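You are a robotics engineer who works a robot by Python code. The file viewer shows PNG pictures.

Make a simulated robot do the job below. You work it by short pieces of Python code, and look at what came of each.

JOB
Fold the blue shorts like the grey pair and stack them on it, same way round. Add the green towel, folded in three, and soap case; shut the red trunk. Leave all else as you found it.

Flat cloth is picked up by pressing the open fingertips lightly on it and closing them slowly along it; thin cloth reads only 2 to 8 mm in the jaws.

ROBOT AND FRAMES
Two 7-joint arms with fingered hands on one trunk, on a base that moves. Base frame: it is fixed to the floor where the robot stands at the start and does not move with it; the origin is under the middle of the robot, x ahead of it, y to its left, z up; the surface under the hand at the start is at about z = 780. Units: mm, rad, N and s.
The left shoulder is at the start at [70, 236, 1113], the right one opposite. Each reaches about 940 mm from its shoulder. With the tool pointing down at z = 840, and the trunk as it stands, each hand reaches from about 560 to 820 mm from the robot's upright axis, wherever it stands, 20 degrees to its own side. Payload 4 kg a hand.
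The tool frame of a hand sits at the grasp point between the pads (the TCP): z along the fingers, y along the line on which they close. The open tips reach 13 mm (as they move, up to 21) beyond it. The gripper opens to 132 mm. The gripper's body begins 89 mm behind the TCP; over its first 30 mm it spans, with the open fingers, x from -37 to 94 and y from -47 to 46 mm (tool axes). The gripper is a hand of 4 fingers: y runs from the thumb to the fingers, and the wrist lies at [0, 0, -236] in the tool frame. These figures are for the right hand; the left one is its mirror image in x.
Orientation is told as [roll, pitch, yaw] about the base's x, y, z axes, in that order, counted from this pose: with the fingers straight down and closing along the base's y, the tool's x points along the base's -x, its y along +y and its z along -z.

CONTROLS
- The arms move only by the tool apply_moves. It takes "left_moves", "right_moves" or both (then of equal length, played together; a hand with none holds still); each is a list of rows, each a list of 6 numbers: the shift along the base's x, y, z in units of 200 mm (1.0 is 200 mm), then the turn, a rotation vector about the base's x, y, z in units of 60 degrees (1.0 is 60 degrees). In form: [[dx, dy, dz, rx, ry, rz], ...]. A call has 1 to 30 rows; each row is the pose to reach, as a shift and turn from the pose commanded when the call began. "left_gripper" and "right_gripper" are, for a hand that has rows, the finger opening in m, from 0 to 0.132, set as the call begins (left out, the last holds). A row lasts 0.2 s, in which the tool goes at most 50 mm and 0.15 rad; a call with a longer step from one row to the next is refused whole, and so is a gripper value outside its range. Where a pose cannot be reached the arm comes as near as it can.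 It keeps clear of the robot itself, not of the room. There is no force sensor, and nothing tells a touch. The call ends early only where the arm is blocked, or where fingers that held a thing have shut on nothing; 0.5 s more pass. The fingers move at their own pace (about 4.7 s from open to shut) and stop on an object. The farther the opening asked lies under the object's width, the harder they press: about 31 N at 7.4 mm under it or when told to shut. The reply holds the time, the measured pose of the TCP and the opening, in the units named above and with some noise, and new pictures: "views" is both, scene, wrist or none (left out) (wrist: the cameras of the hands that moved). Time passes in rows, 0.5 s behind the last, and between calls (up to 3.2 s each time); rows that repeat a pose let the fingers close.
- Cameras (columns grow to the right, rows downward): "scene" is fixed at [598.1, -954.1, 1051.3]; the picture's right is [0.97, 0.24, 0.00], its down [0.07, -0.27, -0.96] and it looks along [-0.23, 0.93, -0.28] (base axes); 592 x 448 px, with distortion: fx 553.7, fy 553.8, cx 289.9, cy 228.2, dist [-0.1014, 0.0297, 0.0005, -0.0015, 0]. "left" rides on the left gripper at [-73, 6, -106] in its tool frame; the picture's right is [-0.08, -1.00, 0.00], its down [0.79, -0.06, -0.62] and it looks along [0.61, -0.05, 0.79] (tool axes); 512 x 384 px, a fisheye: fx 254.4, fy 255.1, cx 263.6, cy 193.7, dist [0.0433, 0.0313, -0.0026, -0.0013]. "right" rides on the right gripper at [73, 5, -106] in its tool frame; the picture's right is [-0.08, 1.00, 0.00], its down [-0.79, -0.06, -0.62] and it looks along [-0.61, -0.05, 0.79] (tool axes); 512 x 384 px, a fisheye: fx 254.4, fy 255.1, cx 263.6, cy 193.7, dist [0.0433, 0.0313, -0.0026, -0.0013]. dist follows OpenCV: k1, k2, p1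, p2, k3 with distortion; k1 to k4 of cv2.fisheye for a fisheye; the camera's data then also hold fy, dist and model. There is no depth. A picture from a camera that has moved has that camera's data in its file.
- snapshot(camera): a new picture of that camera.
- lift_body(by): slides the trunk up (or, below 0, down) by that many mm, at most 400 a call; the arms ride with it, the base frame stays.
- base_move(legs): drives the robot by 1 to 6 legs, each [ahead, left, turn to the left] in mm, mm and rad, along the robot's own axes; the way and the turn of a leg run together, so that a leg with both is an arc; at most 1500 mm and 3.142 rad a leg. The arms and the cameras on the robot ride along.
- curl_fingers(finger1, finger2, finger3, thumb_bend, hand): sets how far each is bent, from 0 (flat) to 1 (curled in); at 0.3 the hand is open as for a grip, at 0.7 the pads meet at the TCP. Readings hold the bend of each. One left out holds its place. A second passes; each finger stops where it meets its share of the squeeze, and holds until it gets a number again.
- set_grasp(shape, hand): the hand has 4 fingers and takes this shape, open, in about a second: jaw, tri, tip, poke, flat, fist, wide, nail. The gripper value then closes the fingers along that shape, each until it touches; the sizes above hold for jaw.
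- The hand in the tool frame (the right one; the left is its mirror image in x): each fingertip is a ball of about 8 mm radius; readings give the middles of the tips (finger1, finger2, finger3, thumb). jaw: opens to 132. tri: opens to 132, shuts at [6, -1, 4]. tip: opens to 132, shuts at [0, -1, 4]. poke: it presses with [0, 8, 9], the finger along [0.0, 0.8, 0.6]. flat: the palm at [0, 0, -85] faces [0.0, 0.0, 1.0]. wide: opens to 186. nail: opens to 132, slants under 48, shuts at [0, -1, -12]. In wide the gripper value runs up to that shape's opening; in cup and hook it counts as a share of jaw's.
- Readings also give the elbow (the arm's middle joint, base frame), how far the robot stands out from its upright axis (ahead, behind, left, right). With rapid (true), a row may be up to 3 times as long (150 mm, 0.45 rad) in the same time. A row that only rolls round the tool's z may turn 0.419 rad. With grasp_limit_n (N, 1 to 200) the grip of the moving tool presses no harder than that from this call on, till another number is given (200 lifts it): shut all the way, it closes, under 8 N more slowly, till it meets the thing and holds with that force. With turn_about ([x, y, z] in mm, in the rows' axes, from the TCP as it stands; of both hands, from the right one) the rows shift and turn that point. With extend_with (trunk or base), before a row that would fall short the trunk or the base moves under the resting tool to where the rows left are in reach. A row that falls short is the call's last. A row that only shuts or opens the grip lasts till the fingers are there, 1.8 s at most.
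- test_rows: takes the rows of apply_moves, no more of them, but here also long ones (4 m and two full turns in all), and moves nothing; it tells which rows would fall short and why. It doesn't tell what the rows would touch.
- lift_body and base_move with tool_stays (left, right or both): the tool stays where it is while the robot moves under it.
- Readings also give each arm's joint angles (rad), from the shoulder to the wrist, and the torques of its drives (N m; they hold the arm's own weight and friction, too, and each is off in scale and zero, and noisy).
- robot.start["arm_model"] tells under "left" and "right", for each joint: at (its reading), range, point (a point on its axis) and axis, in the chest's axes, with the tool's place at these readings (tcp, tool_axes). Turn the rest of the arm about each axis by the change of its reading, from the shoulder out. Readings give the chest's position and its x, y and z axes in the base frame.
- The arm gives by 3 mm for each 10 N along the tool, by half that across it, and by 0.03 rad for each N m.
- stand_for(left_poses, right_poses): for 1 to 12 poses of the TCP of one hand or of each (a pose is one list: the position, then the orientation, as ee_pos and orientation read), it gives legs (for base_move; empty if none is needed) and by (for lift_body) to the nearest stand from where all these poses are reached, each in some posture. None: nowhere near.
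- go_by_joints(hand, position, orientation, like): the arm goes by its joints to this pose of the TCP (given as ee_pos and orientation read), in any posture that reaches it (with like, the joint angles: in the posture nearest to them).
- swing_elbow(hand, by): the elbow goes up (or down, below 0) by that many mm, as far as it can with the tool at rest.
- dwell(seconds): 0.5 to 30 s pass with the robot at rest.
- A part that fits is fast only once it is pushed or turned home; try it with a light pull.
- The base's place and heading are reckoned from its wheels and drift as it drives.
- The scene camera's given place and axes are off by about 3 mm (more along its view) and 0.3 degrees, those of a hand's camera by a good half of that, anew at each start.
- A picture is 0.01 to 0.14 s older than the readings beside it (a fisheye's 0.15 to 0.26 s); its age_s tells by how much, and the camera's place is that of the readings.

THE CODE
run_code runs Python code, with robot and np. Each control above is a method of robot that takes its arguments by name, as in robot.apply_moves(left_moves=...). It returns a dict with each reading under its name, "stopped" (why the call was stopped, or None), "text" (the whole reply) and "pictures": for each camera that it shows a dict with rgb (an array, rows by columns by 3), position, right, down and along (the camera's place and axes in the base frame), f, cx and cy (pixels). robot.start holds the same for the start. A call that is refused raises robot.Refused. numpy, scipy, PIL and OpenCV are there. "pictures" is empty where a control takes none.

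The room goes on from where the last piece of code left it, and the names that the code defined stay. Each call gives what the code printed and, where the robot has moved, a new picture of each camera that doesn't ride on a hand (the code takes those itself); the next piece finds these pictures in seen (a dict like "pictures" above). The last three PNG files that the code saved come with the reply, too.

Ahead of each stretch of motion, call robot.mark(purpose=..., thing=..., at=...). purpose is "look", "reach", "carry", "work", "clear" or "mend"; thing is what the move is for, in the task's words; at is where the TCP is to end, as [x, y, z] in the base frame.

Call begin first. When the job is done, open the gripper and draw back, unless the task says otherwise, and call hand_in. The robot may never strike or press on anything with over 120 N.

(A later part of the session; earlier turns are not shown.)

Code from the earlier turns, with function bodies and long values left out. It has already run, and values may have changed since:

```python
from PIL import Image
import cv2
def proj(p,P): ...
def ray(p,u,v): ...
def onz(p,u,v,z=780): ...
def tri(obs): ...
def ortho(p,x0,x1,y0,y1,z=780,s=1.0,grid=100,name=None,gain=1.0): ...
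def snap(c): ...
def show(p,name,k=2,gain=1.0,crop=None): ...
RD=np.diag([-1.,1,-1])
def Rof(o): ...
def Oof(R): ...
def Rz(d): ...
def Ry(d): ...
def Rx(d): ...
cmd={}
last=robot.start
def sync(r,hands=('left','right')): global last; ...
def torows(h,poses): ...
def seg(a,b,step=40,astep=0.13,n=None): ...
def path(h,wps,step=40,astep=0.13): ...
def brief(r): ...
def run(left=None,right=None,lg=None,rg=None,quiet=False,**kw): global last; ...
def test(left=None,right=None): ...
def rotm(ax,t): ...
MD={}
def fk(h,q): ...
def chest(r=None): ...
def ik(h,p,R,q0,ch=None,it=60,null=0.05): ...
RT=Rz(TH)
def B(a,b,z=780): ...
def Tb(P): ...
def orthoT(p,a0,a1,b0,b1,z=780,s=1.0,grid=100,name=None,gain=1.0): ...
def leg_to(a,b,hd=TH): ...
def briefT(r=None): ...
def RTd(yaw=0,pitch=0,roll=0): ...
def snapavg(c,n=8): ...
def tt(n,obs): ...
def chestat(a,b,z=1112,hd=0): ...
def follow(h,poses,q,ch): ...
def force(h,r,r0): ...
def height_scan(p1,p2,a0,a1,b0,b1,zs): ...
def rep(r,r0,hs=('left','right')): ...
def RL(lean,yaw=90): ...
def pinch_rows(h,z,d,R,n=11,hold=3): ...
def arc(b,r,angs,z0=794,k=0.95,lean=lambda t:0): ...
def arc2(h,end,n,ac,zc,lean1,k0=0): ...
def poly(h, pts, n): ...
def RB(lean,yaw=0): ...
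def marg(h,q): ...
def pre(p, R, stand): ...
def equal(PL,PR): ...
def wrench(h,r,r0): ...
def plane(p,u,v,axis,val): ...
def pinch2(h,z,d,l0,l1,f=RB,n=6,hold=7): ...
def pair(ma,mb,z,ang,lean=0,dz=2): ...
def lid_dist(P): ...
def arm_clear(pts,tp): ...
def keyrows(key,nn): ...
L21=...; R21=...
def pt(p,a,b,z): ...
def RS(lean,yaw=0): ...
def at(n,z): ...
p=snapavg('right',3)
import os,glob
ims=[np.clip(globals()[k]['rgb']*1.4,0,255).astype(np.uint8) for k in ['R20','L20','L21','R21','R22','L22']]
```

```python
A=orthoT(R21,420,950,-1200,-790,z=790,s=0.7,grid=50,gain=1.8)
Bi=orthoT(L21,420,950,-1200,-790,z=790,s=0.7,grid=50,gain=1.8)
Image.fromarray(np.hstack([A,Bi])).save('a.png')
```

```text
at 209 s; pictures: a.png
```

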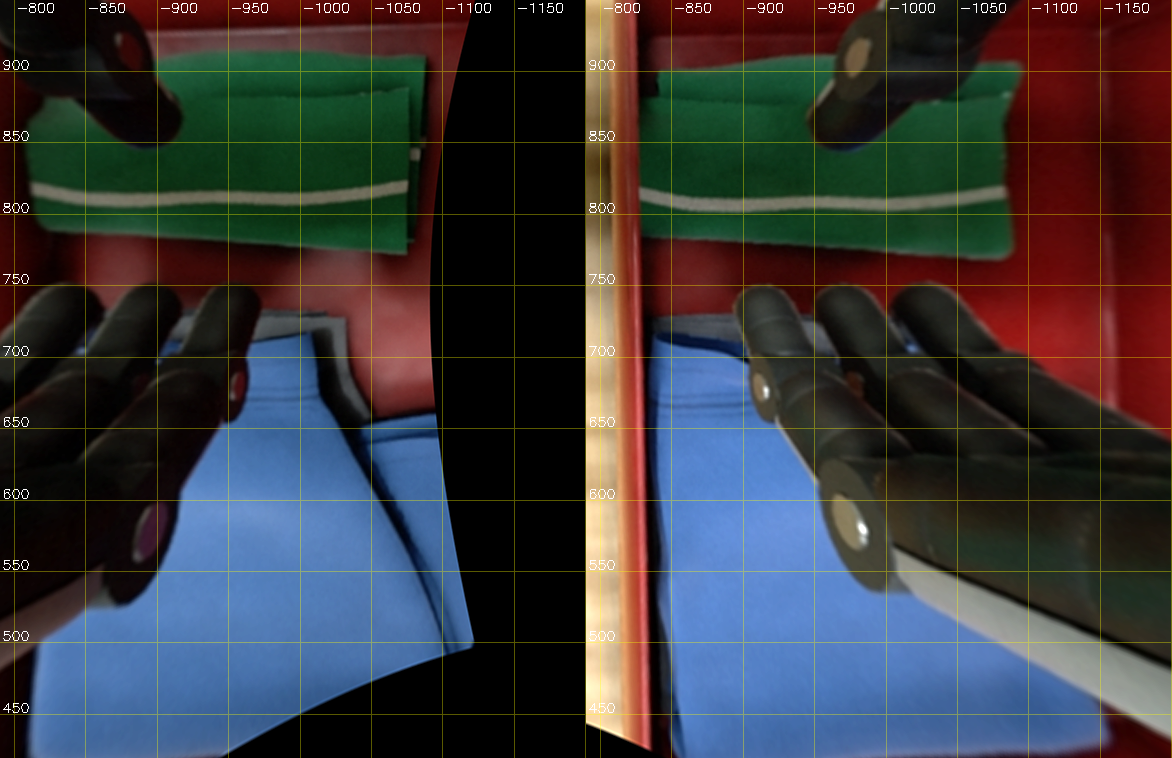

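```python
Rg=RS(0,35.5-90)
robot.mark(purpose='reach',thing='soap case',at=list(map(float,B(521,-649,818))))
rows=poly('right',[((518,-645,850),Rg),((521,-649,818),Rg)],[2,2])
r0=run(right=rows,rg=62,quiet=True)
rep(r0,r0,('right',))
r=run(right=[cmd['right']]*2,rg=0,grasp_limit_n=20,quiet=True)
print(r['text'][:700]); rep(r,r0,('right',))
R29=snapavg('right',3);show(R29,'r.png',gain=1.4)
```

```text
right [ 521.4 -649.9  817.2] cmd [ 521. -649.  818.] F [0. 0. 0.] w 65.6 tips [[22.7, 40.2, 5.5], [0.1, 37.7, 5.0], [-22.7, 38.1, 4.4], [0.1, -43.9, 4.2]]
t: 212.1
left_ee_pos: [451.9, -479.8, 999.8]
left_orientation: [0.007, 0.002, 1.087]
left_grip_width: 37.5
left_shape: jaw
left_bend: [0.59, 0.59, 0.59, 0.59]
left_fingertips: [[-22.9, 27.4, 5.7], [0.5, 25.8, 4.8], [23.0, 26.9, 5.0], [-0.3, -27.6, 3.6]]
left_joint angles: [1.808, 1.175, -2.084, 2.159, -1.276, -0.08, -0.562]
left_joint torques: [13.54, -1.34, 7.72, -1.68, -0.42, -0.17, 0.02]
left_elbow: [410.3, -213.9, 1399.9]
right_ee_pos: [231.4, -800.4, 817.2]
right_orientation: [-0.004, 0.0, 0.229]
right_grip_width: 32.1
right_shape: jaw
right_bend: [0.62, 0.62, 0.61, 0.59]
right_fingertips: [[23.3, 21.7, 5.7], [-0.2, 21.7, 4.8], [-22.9, 21.4, 4.9], [-0.7, -26.5, 2.7]]
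right_joint angles:
right [ 521.2 -650.   817.2] cmd [ 521. -649.  818.] F [-0.2 -1.4  0.8] w 32.1 tips [[23.3, 21.7, 5.7], [-0.2, 21.7, 4.8], [-22.9, 21.4, 4.9], [-0.7, -26.5, 2.7]]
at 212 s; pictures: scene, r.png
```

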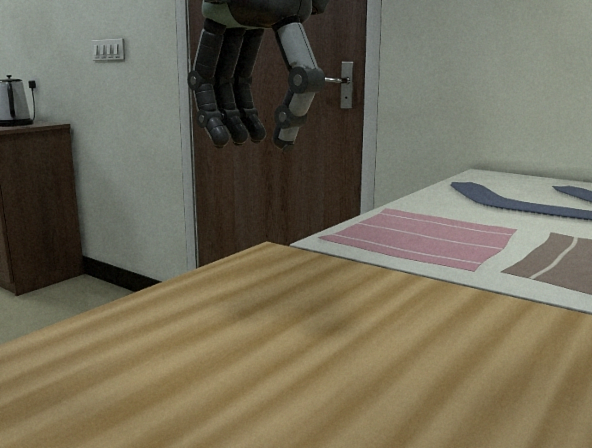

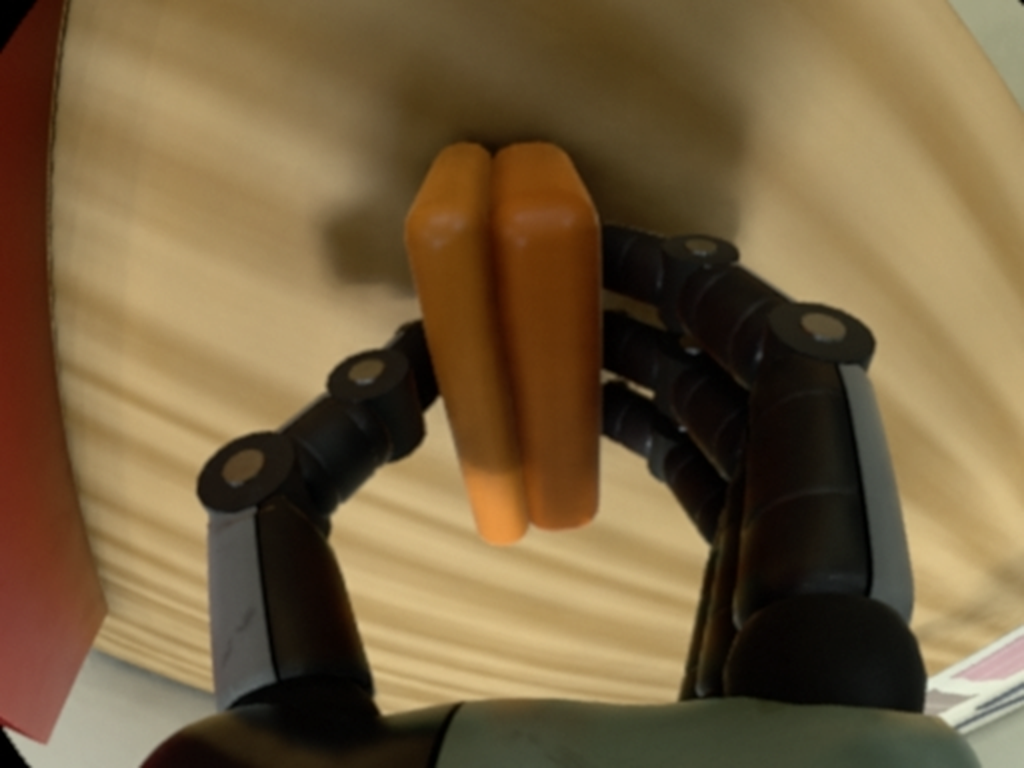

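```python
robot.mark(purpose='carry',thing='soap case',at=list(map(float,B(735,-1122,822))))
rows=poly('right',[((521,-649,830),Rg),((526,-652,865),Rg)],[2,2])
r=run(right=rows,quiet=True); rep(r,r0,('right',))
R30=snapavg('right',3);show(R30,'r.png',gain=1.4)
d=np.abs(R30['rgbf']-R29['rgbf']).mean(2)
def om(p):
    h=cv2.cvtColor(p['rgb'],cv2.COLOR_RGB2HSV);m=(h[...,1]>190)&(h[...,0]>8)&(h[...,0]<20)&(h[...,2]>35)
    m[:, :150]=0
    ys,xs=np.nonzero(m);return m.sum(),xs.mean().round(1),ys.mean().round(1)
print(om(R29),om(R30))
```

```text
right [ 525.8 -653.8  864. ] cmd [ 526. -652.  865.] F [-0.7 -0.6  0.2] w 32.1 tips [[23.3, 21.7, 5.7], [-0.2, 21.7, 4.8], [-22.9, 21.4, 4.9], [-0.7, -26.5, 2.7]]
(np.int64(14557), np.float64(257.4), np.float64(157.5)) (np.int64(13836), np.float64(257.3), np.float64(160.8))
at 214 s; pictures: scene, r.png
```

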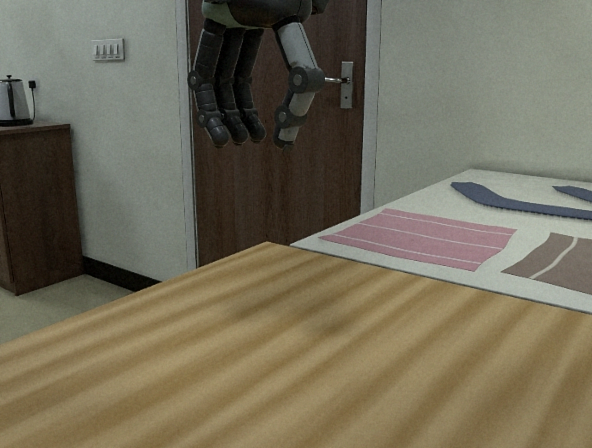

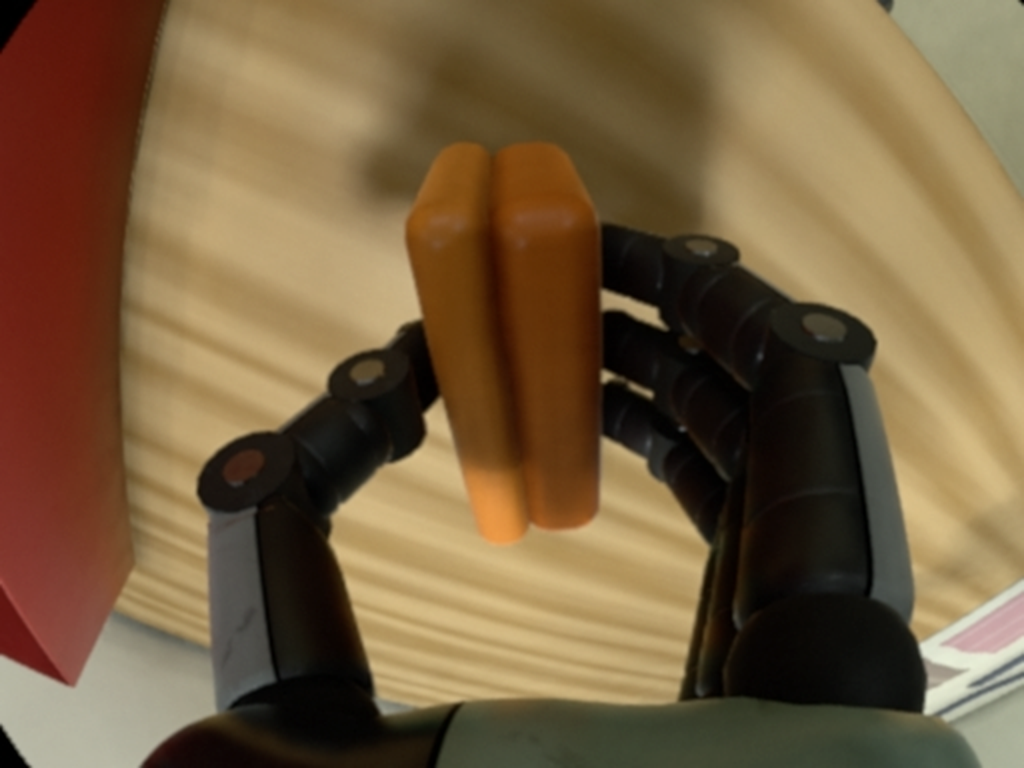

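```python
wp=[((545,-685,945),RB(0,32)),((595,-770,980),RB(-10,22)),((670,-920,975),RB(-30,6)),((725,-1040,915),RB(-45,0))]
rowsA=poly('right',wp,[3,3,5,4])
fin=[(B(735,-1122,822),RB(-45,0))]
t=test(right=rowsA+fin);print(t['text'][:600])
q=np.array(last['right_joint angles'])
for P_,R_ in rowsA+seg(rowsA[-1],fin[0],n=4):
    q,e1,e2,pts=ik('right',P_,R_,q)
    print(Tb(P_),np.round(q,2),round(e1,1),'elb',Tb(pts[3]),arm_clear(pts,P_))
print(MD['right']['rg'])
```

```text
every row is in reach
right fingertips at the last pose, as now bent (base frame): [[231.0, -1300.0, 802.0], [252.0, -1309.0, 802.0], [273.0, -1318.0, 802.0], [239.0, -1339.0, 838.0]]
every row is in reach
right fingertips at the last pose, as now bent (base frame): [[231.0, -1300.0, 802.0], [252.0, -1309.0, 802.0], [273.0, -1318.0, 802.0], [239.0, -1339.0, 838.0]]
[ 532.3 -663.   891.7] [ 1.44  0.33 -2.    1.9  -1.15 -0.27  0.79] 0.0 elb [ 507.5 -918.6 1321.8] [267. 267. 511. 510. 505.]
[ 538.7 -674.   918.3] [ 1.51  0.36 -1.99  1.95 -1.17 -0.22  0.83] 0.0 elb [ 505.7 -930.  1344.9] [262. 262. 501. 500. 495.]
[ 545. -685.  945.] [ 1.59  0.39 -2.    1.99 -1.17 -0.16  0.86] 0.0 elb [ 502.8 -939.7 1371.3] [263. 263. 492. 490. 484.]
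[ 561.7 -713.3  956.7] [ 1.65  0.4  -2.04  1.97 -1.19 -0.11  0.89] 0.0 elb [ 501.4 -942.2 1391.4] [270. 270. 477. 472. 456.]
[ 578.3 -741.7  968.3] [ 1.71  0.4  -2.08  1.94 -1.21 -0.07  0.91] 0.0 elb [ 499.6 -943.2 1409.4] [278. 278. 463. 455. 428.]
[ 595. -770.  980.] [ 1.76  0.4  -2.12  1.89 -1.23 -0.02  0.92] 0.0 elb [ 497.9 -942.7 1425. ] [287. 287. 449. 437. 400.]
[ 610. -800.  979.] [ 1.77  0.39 -2.16  1.84 -1.26 -0.03  0.92] 0.0 elb [ 498.6 -940.5 1427.6] [290. 290. 434. 420. 370.]
[ 625. -830.  978.] [ 1.78  0.38 -2.2   1.77 -1.28 -0.04  0.93] 0.0 elb [ 500.1 -937.5 1427.9] [293. 293. 420. 402. 340.]
[ 640. -860.  977.] [ 1.77  0.37 -2.24  1.7  -1.3  -0.05  0.93] 0.0 elb [ 502.4 -933.4 1425.8] [295. 295. 406. 383. 310.]
[ 655. -890.  976.] [ 1.76  0.35 -2.27  1.61 -1.33 -0.07  0.92] 0.0 elb [ 505.3 -928.5 1421.2] [297. 297. 390. 365. 280.]
[ 670. -920.  975.] [ 1.74  0.33 -2.3   1.51 -1.35 -0.08  0.91] 0.0 elb [ 508.9 -922.4 1413.9] [298. 298. 375. 346. 250.]
[ 683.7 -950.   960. ] [ 1.67  0.32 -2.31  1.39 -1.36 -0.14  0.86] 0.0 elb [ 511.8 -919.6 1391.6] [290. 290. 357. 325. 220.]
[ 697.5 -980.   945. ] [ 1.6   0.3  -2.3   1.24 -1.37 -0.2   0.81] 0.0 elb [ 513.6 -915.4 1366. ] [283. 283. 339. 304. 189.]
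[  711.2 -1010.    930. ] [ 1.5   0.29 -2.26  1.07 -1.38 -0.28  0.72] 0.0 elb [ 513.4 -909.4 1335.9] [279. 279. 320. 283. 159.]
[  725. -1040.   915.] [ 1.38  0.27 -2.15  0.84 -1.38 -0.41  0.59] 0.0 elb [ 509.3 -900.8 1298.1] [280. 280. 301. 261. 129.]
[  727.5 -1060.5   891.8] [ 1.26  0.3  -1.9   0.68 -1.34 -0.62  0.38] 0.0 elb [ 496.3 -907.3 1264.4] [272. 272. 279. 239. 108.]
[  730.  -1081.    868.5] [ 1.15  0.32 -1.66  0.55 -1.21 -0.8   0.13] 0.0 elb [ 484.4 -908.9 1237.8] [269. 260. 258. 218.  92.]
[  732.5 -1101.5   845.2] [ 1.06  0.32 -1.45  0.44 -1.   -0.93 -0.16] 0.0 elb [ 473.7 -908.4 1217.1] [269. 229. 229. 197.  85.]
[  735. -1122.   822.] [ 0.95  0.34 -1.18  0.4  -0.64 -1.07 -0.59] 0.0 elb [ 456.2 -913.3 1192.9] [264. 204. 204. 176.  86.]
[[-1.15192  2.96706]
 [-0.40143  2.56563]
 [-2.56563  2.56563]
 [ 0.03491  2.51327]
 [-1.46608  1.46608]
 [-2.00713  2.00713]
 [-3.00197  3.00197]]
at 214 s; pictures: scene
```

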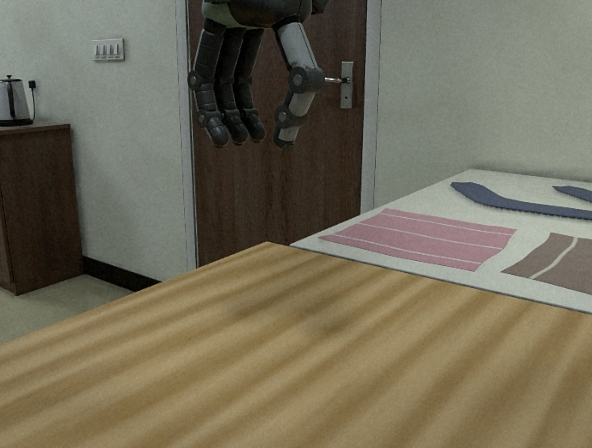

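```python
r=run(right=rowsA,quiet=True); rep(r,r0,('right',)); print(r['right_joint angles'],Tb(r['right_elbow']))
R31=snapavg('right',4);show(R31,'r.png',gain=1.4)
orthoT(R31,560,950,-1230,-900,z=787,s=0.5,grid=50,gain=1.8,name='o.png');None
```

```text
right [  725.5 -1042.2   914.2] cmd [  725. -1040.   915.] F [-4.3  5.7 -8. ] w 31.6 tips [[23.3, 21.7, 5.7], [-0.2, 21.7, 4.8], [-22.9, 21.4, 4.9], [-0.7, -26.5, 2.7]]
[1.457, 0.222, -2.37, 0.906, -1.318, -0.241, 0.698] [ 515.6 -892.5 1315.9]
at 218 s; pictures: scene, r.png, o.png
```

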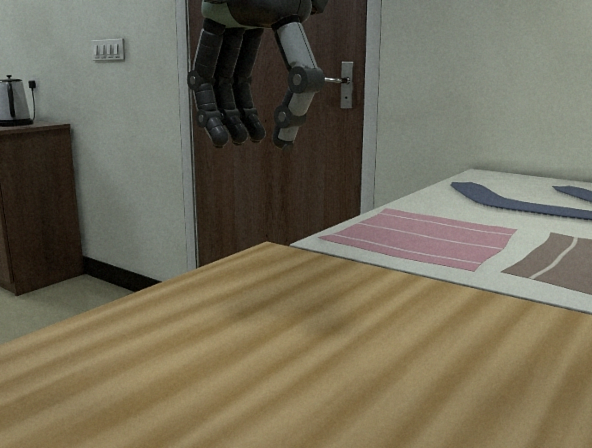

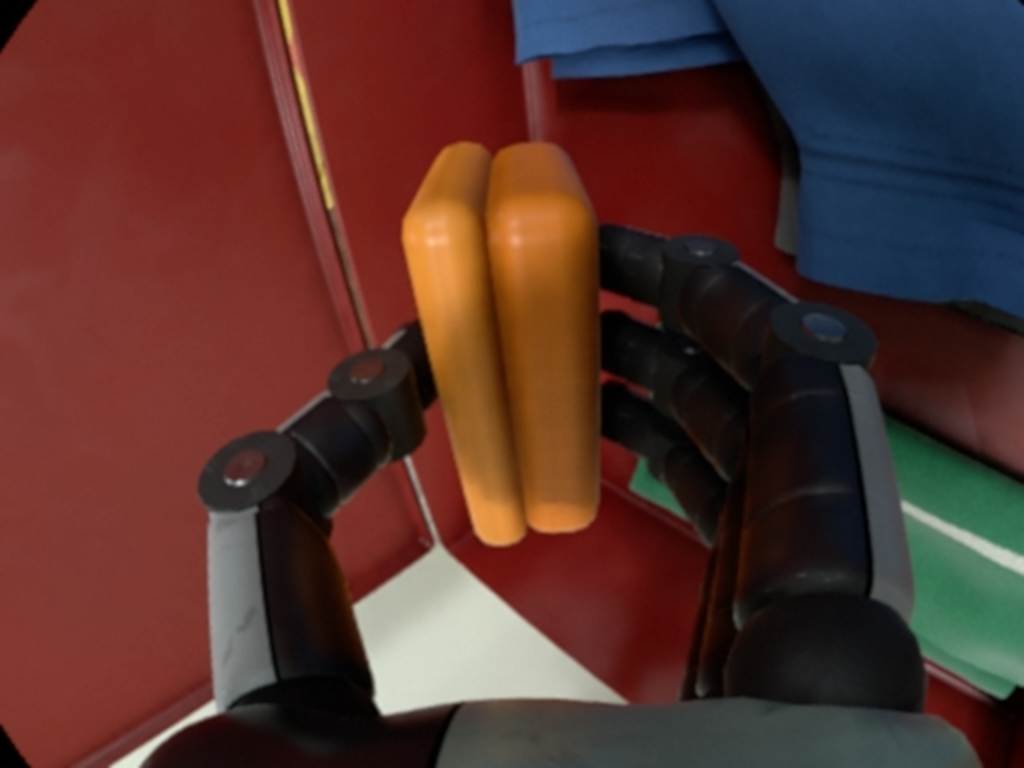

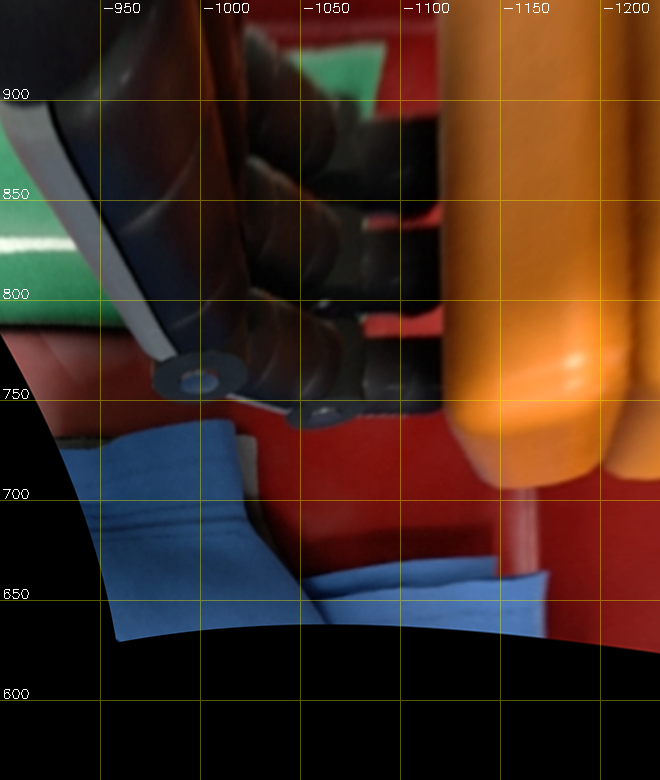

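```python
Pt=np.array(r['right_ee_pos']);Rt=Rof(r['right_orientation'])
def tool_pt(p,u,v,x,Pt,Rt):
    w=Rt.T@ray(p,u/2,v/2);o=Rt.T@(p['position']-Pt);return np.round(o+w*(x-o[0])/w[0],1)
for n,(u,v,x) in dict(dip=(700,248,32),pip=(822,325,34),thdip=(366,371,10),thpip=(245,468,12),case_low_near=(545,143,46),case_top_near=(540,205,46)).items():
    X=tool_pt(R31,u,v,x,Pt,Rt);print(n,X,[np.round((RT.T@RB(l)@X)[1:],1) for l in (-45,-38)])
```

```text
dip [ 32.   37.9 -10.9] [array([ 34.5, -19.1]), array([ 36.6, -14.7])]
pip [ 34.   47.8 -45.2] [array([65.8, -1.8]), array([65.5,  6.2])]
thdip [ 10.  -36.  -15.9] [array([-14.2,  36.7]), array([-18.6,  34.7])]
thpip [ 12.  -52.4 -47.4] [array([-3.5, 70.6]), array([-12.1,  69.6])]
case_low_near [46.   8.1 32.5] [array([-17.3, -28.7]), array([-13.6, -30.6])]
case_top_near [ 46.    5.7 -21.7] [array([19.4, 11.3]), array([17.9, 13.6])]
at 218 s; pictures: none, as the robot has not moved
```

```python
robot.mark(purpose='carry',thing='soap case',at=list(map(float,B(731,-1116,820.5))))
Rp=RB(-45,0)
rows=poly('right',[((730,-1100,862),Rp),((731,-1114,832),Rp),((731,-1116,820.5),Rp)],[3,2,2])
r1=run(right=rows,quiet=True); rep(r1,r,('right',)); print(r1['right_joint angles'],r1['chest position'], Oof(Rp), r1['right_orientation'])
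R32=snapavg('right',3);show(R32,'r.png',gain=1.4)
```

```text
right [  732.6 -1118.5   820.5] cmd [  731.  -1116.    820.5] F [-9.1  7.9 16.4] w 31.6 tips [[22.8, 21.0, 5.6], [-0.4, 20.5, 4.5], [-22.9, 21.4, 4.9], [-0.3, -27.5, 4.0]]
[1.049, 0.185, -1.553, 0.129, -0.843, -0.754, -0.288] [-62.6, -563.1, 1376.8] [-7.85398163e-01 -2.22044605e-16 -3.94444411e-01] [-0.789, -0.002, -0.391]
at 220 s; pictures: scene, r.png
```

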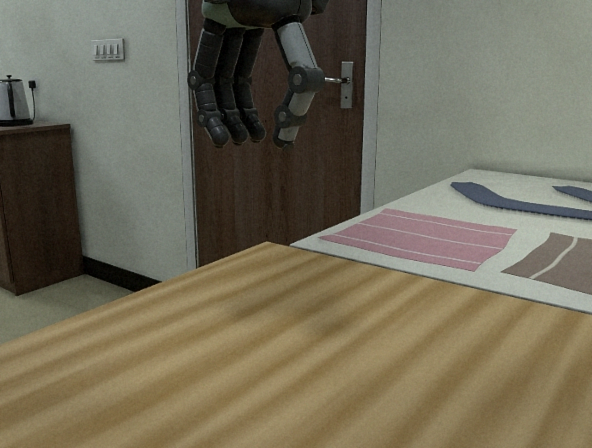

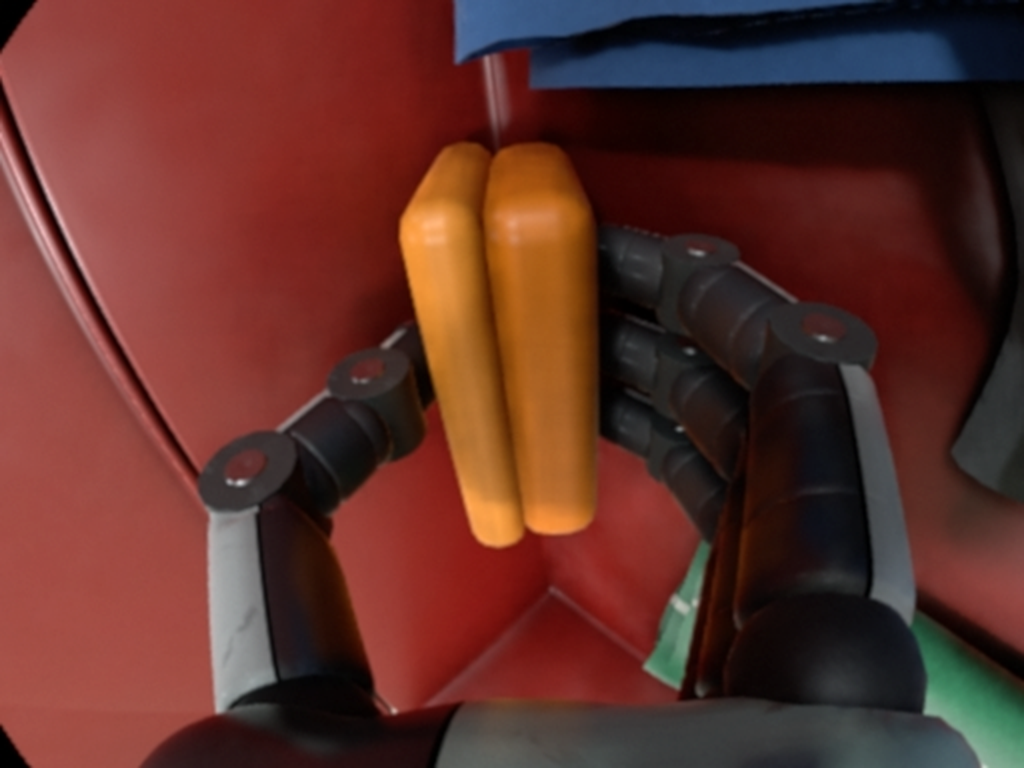

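```python
robot.mark(purpose='clear',thing='soap case',at=list(map(float,B(715,-1030,930))))
rows=poly('right',[((731,-1115,821),Rp),((731,-1104,827),Rp),((730,-1090,838),Rp),((715,-1030,930),RB(-35,0))],[2,2,2,4])
r=run(right=rows,rg=45,quiet=True); rep(r,r1,('right',)); print(r['stopped'],r['right_joint angles'])
R33=snapavg('right',4);show(R33,'r.png',gain=1.4)
orthoT(R33,560,950,-1230,-900,z=815,s=0.5,grid=50,gain=1.8,name='o.png');None
```

```text
right [  715.  -1032.4   929. ] cmd [  715. -1030.   930.] F [ 1.2 -4.5 -8. ] w 45.6 tips [[22.4, 30.7, 5.4], [-0.3, 29.5, 4.7], [-22.3, 31.1, 5.3], [-0.1, -32.1, 3.4]]
None [1.375, 0.475, -1.834, 1.037, -1.461, -0.525, 0.52]
at 223 s; pictures: scene, r.png, o.png
```

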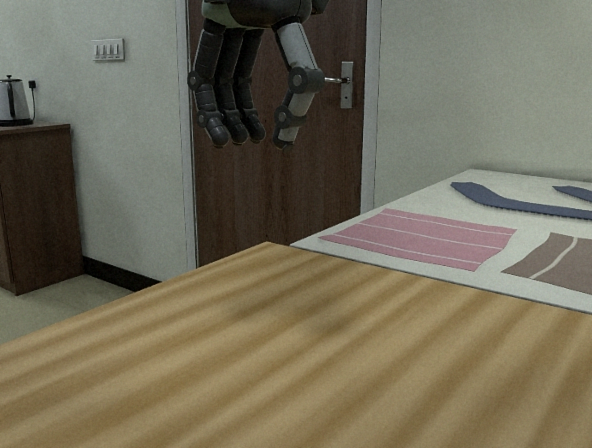

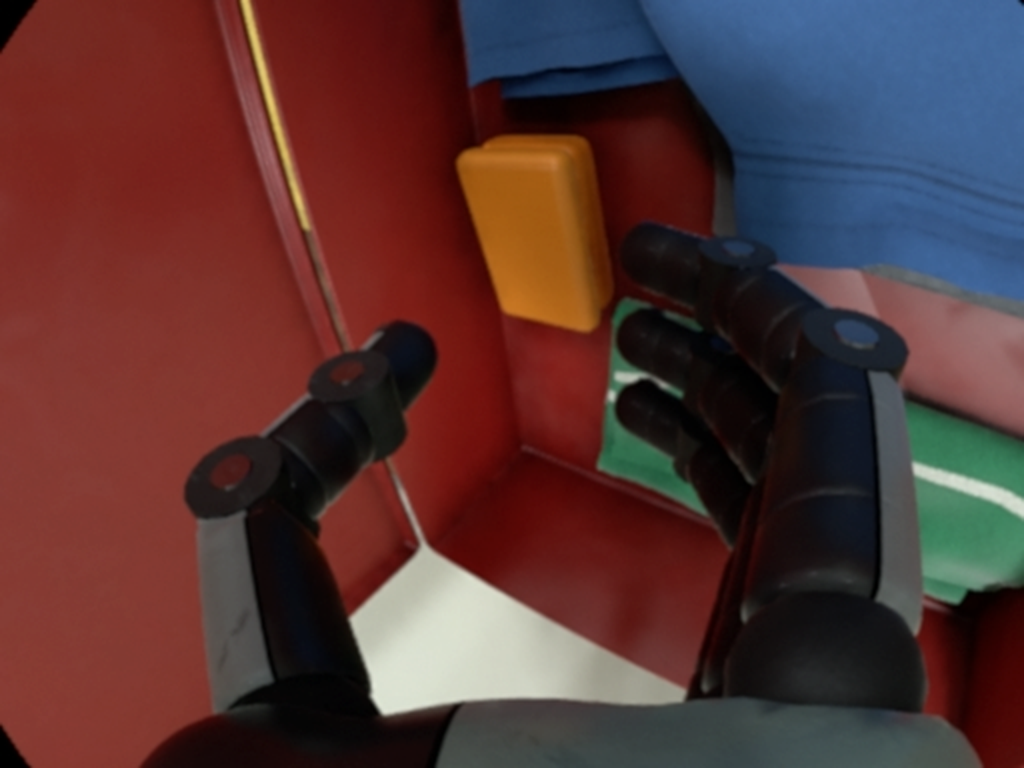

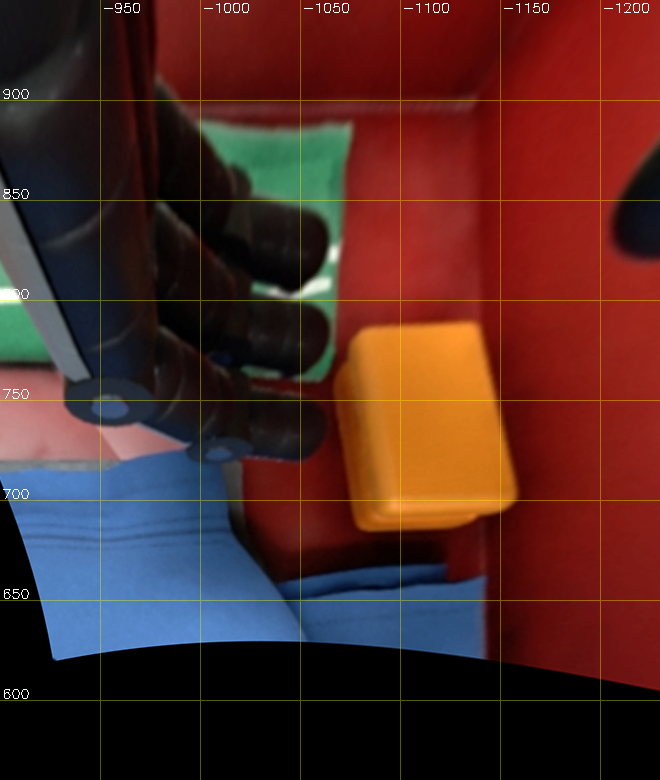

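```python
Hb,Hz=-1175,899
def lidpose(a,th,phi,r=345,yaw=0):
    return (B(a,Hb+r*np.cos(np.radians(th)),Hz+r*np.sin(np.radians(th))),RB(th-90+phi,yaw))
q0=np.array(r['right_joint angles'])
def trial(a,phi0,phi1,yaw=0,ch=None,verbose=False):
    pre=seg(cmd['right'],(B(a,-1060,1290),RB(-25,yaw)))
    pre+=seg(pre[-1],(B(a,-1185,1300),RB(3+phi0,yaw)))
    arc=[lidpose(a,th,phi0+(phi1-phi0)*(93-th)/90,yaw=yaw) for th in np.linspace(93,3,13)]
    q=q0.copy();worst=0;mm=9;out=[]
    for P_,R_ in pre+arc:
        q,e1,e2,pts=ik('right',P_,R_,q,ch)
        worst=max(worst,e1+300*e2);rg=MD['right']['rg'];m=np.minimum(q-rg[:,0],rg[:,1]-q);mm=min(mm,m.min())
        if verbose: print(Tb(P_),np.round(q,2),round(e1,1),round(e2,3),'elb',Tb(pts[3]))
    return round(worst,1),round(mm,2),pre,arc
for a in (520,600,680):
    for phi0 in (0,-15,-25):
        w,m,pre,arc=trial(a,phi0,42);print(a,phi0,w,m)
w,m,pre,arc=trial(650,-10,42,verbose=True)
```

```text
520 0 272.2 0.02
520 -15 237.4 0.02
520 -25 234.6 0.02
600 0 217.7 0.02
600 -15 115.2 0.02
600 -25 102.1 0.02
680 0 290.4 0.02
680 -15 123.1 0.02
680 -25 52.3 0.02
[  708.5 -1033.    966. ] [ 1.62  0.45 -2.22  1.21 -1.35 -0.22  0.66] 0.0 0.0 elb [ 492.5 -960.  1374.1]
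[  702. -1036.  1002.] [ 1.73  0.48 -2.27  1.31 -1.36 -0.15  0.69] 0.0 0.0 elb [ 484.3 -970.7 1408.5]
[  695.5 -1039.   1038. ] [ 1.84  0.51 -2.32  1.4  -1.37 -0.09  0.7 ] 0.0 0.0 elb [ 473.5 -979.2 1440.4]
[  689. -1042.  1074.] [ 1.95  0.54 -2.35  1.47 -1.38 -0.03  0.7 ] 0.0 0.0 elb [ 460.5 -985.5 1470.2]
[  682.5 -1045.   1110. ] [ 2.05  0.55 -2.39  1.52 -1.39  0.03  0.68] 0.0 0.0 elb [ 446.  -989.6 1497.9]
[  676. -1048.  1146.] [ 2.15  0.57 -2.42  1.55 -1.4   0.1   0.66] 0.0 0.0 elb [ 430.4 -991.6 1523.7]
[  669.5 -1051.   1182. ] [ 2.25  0.57 -2.46  1.57 -1.42  0.17  0.62] 0.0 0.0 elb [ 414.3 -991.3 1547.5]
[  663. -1054.  1218.] [ 2.34  0.57 -2.49  1.58 -1.43  0.24  0.57] 0.0 0.0 elb [ 398.2 -988.7 1569.5]
[  656.5 -1057.   1254. ] [ 2.43  0.56 -2.53  1.57 -1.45  0.32  0.52] 0.0 0.0 elb [ 382.8 -983.5 1589.9]
[  650. -1060.  1290.] [ 2.5   0.54 -2.55  1.54 -1.45  0.39  0.45] 12.6 0.039 elb [ 368.7 -976.7 1607.6]
[  650.  -1091.2  1292.5] [ 2.49  0.6  -2.55  1.42 -1.45  0.42  0.3 ] 18.3 0.057 elb [ 362.5 -995.  1596.1]
[  650.  -1122.5  1295. ] [ 2.46  0.64 -2.55  1.27 -1.45  0.47  0.14] 26.1 0.082 elb [  362.8 -1006.3  1584.5]
[  650.  -1153.7  1297.5] [ 2.4   0.65 -2.55  1.07 -1.45  0.55 -0.04] 38.8 0.127 elb [  373.1 -1009.5  1571.9]
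[  650. -1185.  1300.] [ 2.29  0.6  -2.55  0.75 -1.45  0.68 -0.31] 67.1 0.231 elb [ 402.9 -998.8 1552.8]
[  650.  -1193.1  1243.5] [ 2.25  0.7  -2.55  0.9  -1.45  0.58 -0.17] 17.5 0.058 elb [  389.  -1027.8  1529.9]
[  650.  -1147.9  1242.9] [ 2.35  0.73 -2.55  1.19 -1.45  0.48  0.07] 0.9 0.003 elb [  367.1 -1031.8  1549.1]
[  650.  -1103.3  1236.5] [ 2.38  0.72 -2.5   1.39 -1.44  0.4   0.27] 0.0 0.0 elb [  362.6 -1028.8  1557.7]
[  650.  -1059.8  1224.2] [ 2.38  0.69 -2.47  1.54 -1.43  0.35  0.45] 0.0 0.0 elb [  369.8 -1018.7  1563.9]
[  650.  -1018.4  1206.4] [ 2.35  0.62 -2.44  1.66 -1.41  0.31  0.62] 0.0 0.0 elb [  386.1 -1002.7  1566.9]
[ 650.  -979.6 1183.3] [ 2.3   0.54 -2.41  1.73 -1.39  0.27  0.79] 0.0 0.0 elb [ 409.4 -980.7 1565.4]
[ 650.  -944.1 1155.4] [ 2.24  0.44 -2.39  1.77 -1.38  0.24  0.93] 0.0 0.0 elb [ 437.  -953.  1557.9]
[ 650.  -912.7 1123.1] [ 2.16  0.33 -2.38  1.78 -1.37  0.21  1.06] 0.0 0.0 elb [ 465.9 -920.6 1542.7]
[ 650.  -885.7 1086.9] [ 2.06  0.22 -2.39  1.75 -1.36  0.17  1.17] 0.0 0.0 elb [ 492.9 -885.7 1518.9]
[ 650.  -863.6 1047.5] [ 1.96  0.11 -2.4   1.68 -1.37  0.14  1.25] 0.0 0.0 elb [ 515.2 -850.7 1486.3]
[ 650.  -846.9 1005.6] [ 1.84  0.01 -2.42  1.58 -1.39  0.11  1.29] 0.0 0.0 elb [ 530.9 -817.9 1445.8]
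[ 650.  -835.8  961.9] [ 1.71 -0.08 -2.46  1.44 -1.41  0.08  1.31] 0.0 0.0 elb [ 538.7 -788.7 1398.8]
[ 650.  -830.5  917.1] [ 1.56 -0.16 -2.5   1.27 -1.44  0.04  1.29] 0.0 0.0 elb [ 537.4 -763.1 1346.7]
at 223 s; pictures: none, as the robot has not moved
```

```python
def RLid(lean,psi): return RT@Rx(lean)@Ry(-psi)@RD
print(RT.T@RLid(0,30)[:,2])
def trial(a,phi0,psi0,phi1=42,psi1=0,ch=None,verbose=False,a1=None):
    pre=seg(cmd['right'],(B(a-10,-1080,1270),RLid(-20,psi0)))
    pre+=seg(pre[-1],(B(a-15,-1190,1295),RLid(3+phi0,psi0)))
    arc=[]
    for th in np.linspace(93,3,13):
        s=(93-th)/90
        arc.append((B(a,Hb+345*np.cos(np.radians(th)),Hz+345*np.sin(np.radians(th))),RLid(th-90+phi0+(phi1-phi0)*s,psi0+(psi1-psi0)*s)))
    q=q0.copy();worst=0;mm=9;ez=0
    for P_,R_ in pre+arc:
        q,e1,e2,pts=ik('right',P_,R_,q,ch)
        worst=max(worst,e1+300*e2);rg=MD['right']['rg'];m=np.minimum(q-rg[:,0],rg[:,1]-q);mm=min(mm,m.min());ez=max(ez,pts[3][2])
        if verbose: print(Tb(P_),np.round(q,2),round(e1,1),round(e2,3),'elb',Tb(pts[3]))
    return round(worst,1),round(mm,2),round(ez),pre,arc
for a in (520,600,680):
    for psi0 in (20,30,40):
        for phi0 in (0,-15):
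            w,m,ez,pre,arc=trial(a,phi0,psi0)
            rows=pre[1::2]+[pre[-1]]+arc
            t=robot.test_rows(right_moves=torows('right',rows))
            print(a,psi0,phi0,w,m,ez,t['text'][:140].replace('\n',' | '))
```

```text
[ 5.00000000e-01  8.60146601e-18 -8.66025404e-01]
520 20 0 273.9 0.02 1561 right hand would fall short: row 5, 6, 7, 8, 9, 10, 11, 12, 13 (row 5: joint 3, 5 at its end (1 is at the shoulder); short by 47.0 mm and 0.
520 20 -15 287.5 0.02 1582 right hand would fall short: row 5, 6, 7, 8, 9, 10, 11, 12, 13 (row 5: joint 3, 5 at its end (1 is at the shoulder); short by 47.0 mm and 0.
520 30 0 435.3 0.02 1589 right hand would fall short: row 5, 6, 7, 8, 9, 10, 11, 12, 13 (row 5: joint 3, 5 at its end (1 is at the shoulder); short by 52.0 mm and 0.
520 30 -15 435.3 0.02 1598 right hand would fall short: row 5, 6, 7, 8, 9, 10, 11, 12, 13 (row 5: joint 3, 5 at its end (1 is at the shoulder); short by 52.0 mm and 0.
520 40 0 435.3 0.02 1569 right hand would fall short: row 5, 6, 7, 8, 9, 10, 11, 12, 13, 14, 15, 16, 17, 18, 19, 20 (row 5: joint 3, 5 at its end (1 is at the should
520 40 -15 435.3 0.02 1580 right hand would fall short: row 5, 6, 7, 8, 9, 10, 11, 12, 13, 14, 15, 16, 17, 18, 19 (row 5: joint 3, 5 at its end (1 is at the shoulder);
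600 20 0 25.7 0.02 1550 right hand would fall short: row 7, 8 (row 7: joint 3, 5 at its end (1 is at the shoulder); short by 10.0 mm and 0.035 rad; another posture 
600 20 -15 29.4 0.02 1568 right hand would fall short: row 6, 7 (row 6: joint 3, 5 at its end (1 is at the shoulder); short by 10.0 mm and 0.017 rad; another posture 
600 30 0 23.7 0.02 1545 right hand would fall short: row 6, 7 (row 6: joint 1, 3, 5 at its end (1 is at the shoulder); short by 19.0 mm and 0.07 rad; another postur
600 30 -15 30.0 0.02 1563 right hand would fall short: row 6, 7 (row 6: joint 1, 3, 5 at its end (1 is at the shoulder); short by 37.0 mm and 0.052 rad; another postu
600 40 0 462.1 0.02 1576 right hand would fall short: row 5 (row 5: joint 5 at its end (1 is at the shoulder); short by 6.0 mm and 0.017 rad; another posture of the 
600 40 -15 15.8 0.02 1557 right hand would fall short: row 5 (row 5: joint 5 at its end (1 is at the shoulder); short by 6.0 mm and 0.017 rad; another posture of the 
680 20 0 0.0 0.02 1537 every row is in reach | right fingertips at the last pose, as now bent (base frame): [[294.0, -1004.0, 891.0], [315.0, -1013.0, 892.0], [337.0
680 20 -15 0.0 0.02 1552 every row is in reach | right fingertips at the last pose, as now bent (base frame): [[294.0, -1004.0, 891.0], [315.0, -1013.0, 892.0], [337.0
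680 30 0 0.0 0.02 1529 every row is in reach | right fingertips at the last pose, as now bent (base frame): [[294.0, -1004.0, 891.0], [315.0, -1013.0, 892.0], [337.0
680 30 -15 0.0 0.02 1545 every row is in reach | right fingertips at the last pose, as now bent (base frame): [[294.0, -1004.0, 891.0], [315.0, -1013.0, 892.0], [337.0
680 40 0 0.0 0.02 1522 every row is in reach | right fingertips at the last pose, as now bent (base frame): [[294.0, -1004.0, 891.0], [315.0, -1013.0, 892.0], [337.0
680 40 -15 0.0 0.02 1538 every row is in reach | right fingertips at the last pose, as now bent (base frame): [[294.0, -1004.0, 891.0], [315.0, -1013.0, 892.0], [337.0
at 223 s; pictures: scene
```

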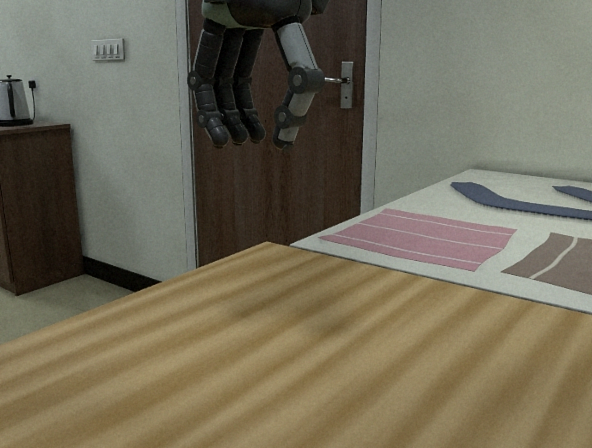

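```python
show(R21,'a.png',k=2,gain=1.8)
show(R31,'b.png',k=4,gain=2.2,crop=(300,0,512,200))
show(R33,'c.png',k=4,gain=1.6,crop=(300,0,512,200))
for dz in (0,80):
    c,C=chest();ch=(c+np.array([0,0,dz]),C)
    for a in (680,700,720):
        for psi0 in (15,20):
            print(dz,a,psi0,trial(a,-8,psi0,ch=ch)[:3])
trial(690,-8,20,verbose=True);None
```

```text
0 680 15 (np.float64(0.0), np.float64(0.02), 1556)
0 680 20 (np.float64(0.0), np.float64(0.02), 1544)
0 700 15 (np.float64(0.0), np.float64(0.02), 1555)
0 700 20 (np.float64(0.0), np.float64(0.02), 1541)
0 720 15 (np.float64(1.3), np.float64(0.02), 1553)
0 720 20 (np.float64(1.3), np.float64(0.02), 1537)
80 680 15 (np.float64(0.0), np.float64(0.03), 1584)
80 680 20 (np.float64(0.0), np.float64(0.03), 1568)
80 700 15 (np.float64(2.6), np.float64(0.02), 1583)
80 700 20 (np.float64(2.6), np.float64(0.02), 1564)
80 720 15 (np.float64(33.1), np.float64(0.02), 1582)
80 720 20 (np.float64(36.5), np.float64(0.02), 1564)
[  711.1 -1035.6   967.8] [ 1.62  0.5  -2.18  1.25 -1.34 -0.27  0.65] 0.0 0.0 elb [ 484.4 -973.4 1374.2]
[  707.2 -1041.1  1005.6] [ 1.73  0.57 -2.2   1.39 -1.34 -0.26  0.67] 0.0 0.0 elb [ 467.1 -995.8 1407. ]
[  703.3 -1046.7  1043.3] [ 1.84  0.65 -2.21  1.5  -1.34 -0.24  0.67] 0.0 0.0 elb [  446.5 -1014.9  1435.4]
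[  699.4 -1052.2  1081.1] [ 1.94  0.71 -2.23  1.58 -1.34 -0.21  0.65] 0.0 0.0 elb [  423.6 -1031.1  1460.1]
[  695.6 -1057.8  1118.9] [ 2.05  0.78 -2.24  1.65 -1.35 -0.18  0.62] 0.0 0.0 elb [  399.2 -1044.6  1481.2]
[  691.7 -1063.3  1156.7] [ 2.15  0.83 -2.25  1.69 -1.35 -0.14  0.58] 0.0 0.0 elb [  374.4 -1055.4  1498.9]
[  687.8 -1068.9  1194.4] [ 2.26  0.88 -2.26  1.72 -1.36 -0.09  0.54] 0.0 0.0 elb [  350.1 -1063.5  1513.9]
[  683.9 -1074.4  1232.2] [ 2.36  0.92 -2.28  1.73 -1.37 -0.04  0.49] 0.0 0.0 elb [  327.2 -1069.1  1526.6]
[  680. -1080.  1270.] [ 2.46  0.94 -2.3   1.72 -1.38  0.02  0.43] 0.0 0.0 elb [  306.4 -1072.2  1537.7]
[  678.3 -1116.7  1278.3] [ 2.46  1.   -2.28  1.58 -1.38  0.09  0.27] 0.0 0.0 elb [  294.  -1083.7  1524.8]
[  676.7 -1153.3  1286.7] [ 2.45  1.02 -2.28  1.4  -1.39  0.19  0.11] 0.0 0.0 elb [  291.3 -1087.4  1519.1]
[  675. -1190.  1295.] [ 2.42  1.   -2.3   1.17 -1.39  0.33 -0.06] 0.0 0.0 elb [  301.2 -1083.2  1520.4]
[  690.  -1193.1  1243.5] [ 2.24  1.04 -2.15  1.17 -1.35  0.23 -0.06] 0.0 0.0 elb [  312.  -1093.3  1486.5]
[  690.  -1147.9  1242.9] [ 2.29  1.03 -2.19  1.37 -1.36  0.16  0.12] 0.0 0.0 elb [  310.5 -1089.7  1497.5]
[  690.  -1103.3  1236.5] [ 2.32  0.97 -2.22  1.52 -1.36  0.12  0.29] 0.0 0.0 elb [  319.8 -1080.2  1510.7]
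[  690.  -1059.8  1224.2] [ 2.32  0.89 -2.25  1.64 -1.36  0.09  0.46] 0.0 0.0 elb [  338.4 -1064.6  1524.4]
[  690.  -1018.4  1206.4] [ 2.3   0.79 -2.27  1.72 -1.36  0.07  0.62] 0.0 0.0 elb [  364.6 -1042.2  1536. ]
[ 690.  -979.6 1183.3] [ 2.25  0.66 -2.29  1.77 -1.35  0.05  0.78] 0.0 0.0 elb [  396.5 -1012.7  1542.7]
[ 690.  -944.1 1155.4] [ 2.19  0.53 -2.31  1.78 -1.34  0.05  0.91] 0.0 0.0 elb [ 430.9 -976.9 1541.6]
[ 690.  -912.7 1123.1] [ 2.12  0.39 -2.32  1.76 -1.34  0.05  1.03] 0.0 0.0 elb [ 464.5 -936.7 1530.6]
[ 690.  -885.7 1086.9] [ 2.03  0.25 -2.35  1.7  -1.35  0.05  1.12] 0.0 0.0 elb [ 494.2 -894.9 1508.8]
[ 690.  -863.6 1047.5] [ 1.93  0.12 -2.37  1.6  -1.36  0.05  1.18] 0.0 0.0 elb [ 517.6 -854.2 1476.6]
[ 690.  -846.9 1005.6] [ 1.81  0.   -2.41  1.46 -1.39  0.06  1.2 ] 0.0 0.0 elb [ 533.1 -816.5 1435.1]
[ 690.  -835.8  961.9] [ 1.67 -0.1  -2.45  1.28 -1.41  0.06  1.18] 0.0 0.0 elb [ 539.3 -782.  1385.6]
[ 690.  -830.5  917.1] [ 1.5  -0.2  -2.51  1.03 -1.44  0.06  1.12] 0.0 0.0 elb [ 534.1 -749.2 1328.1]
at 223 s; pictures: a.png, b.png, c.png
```

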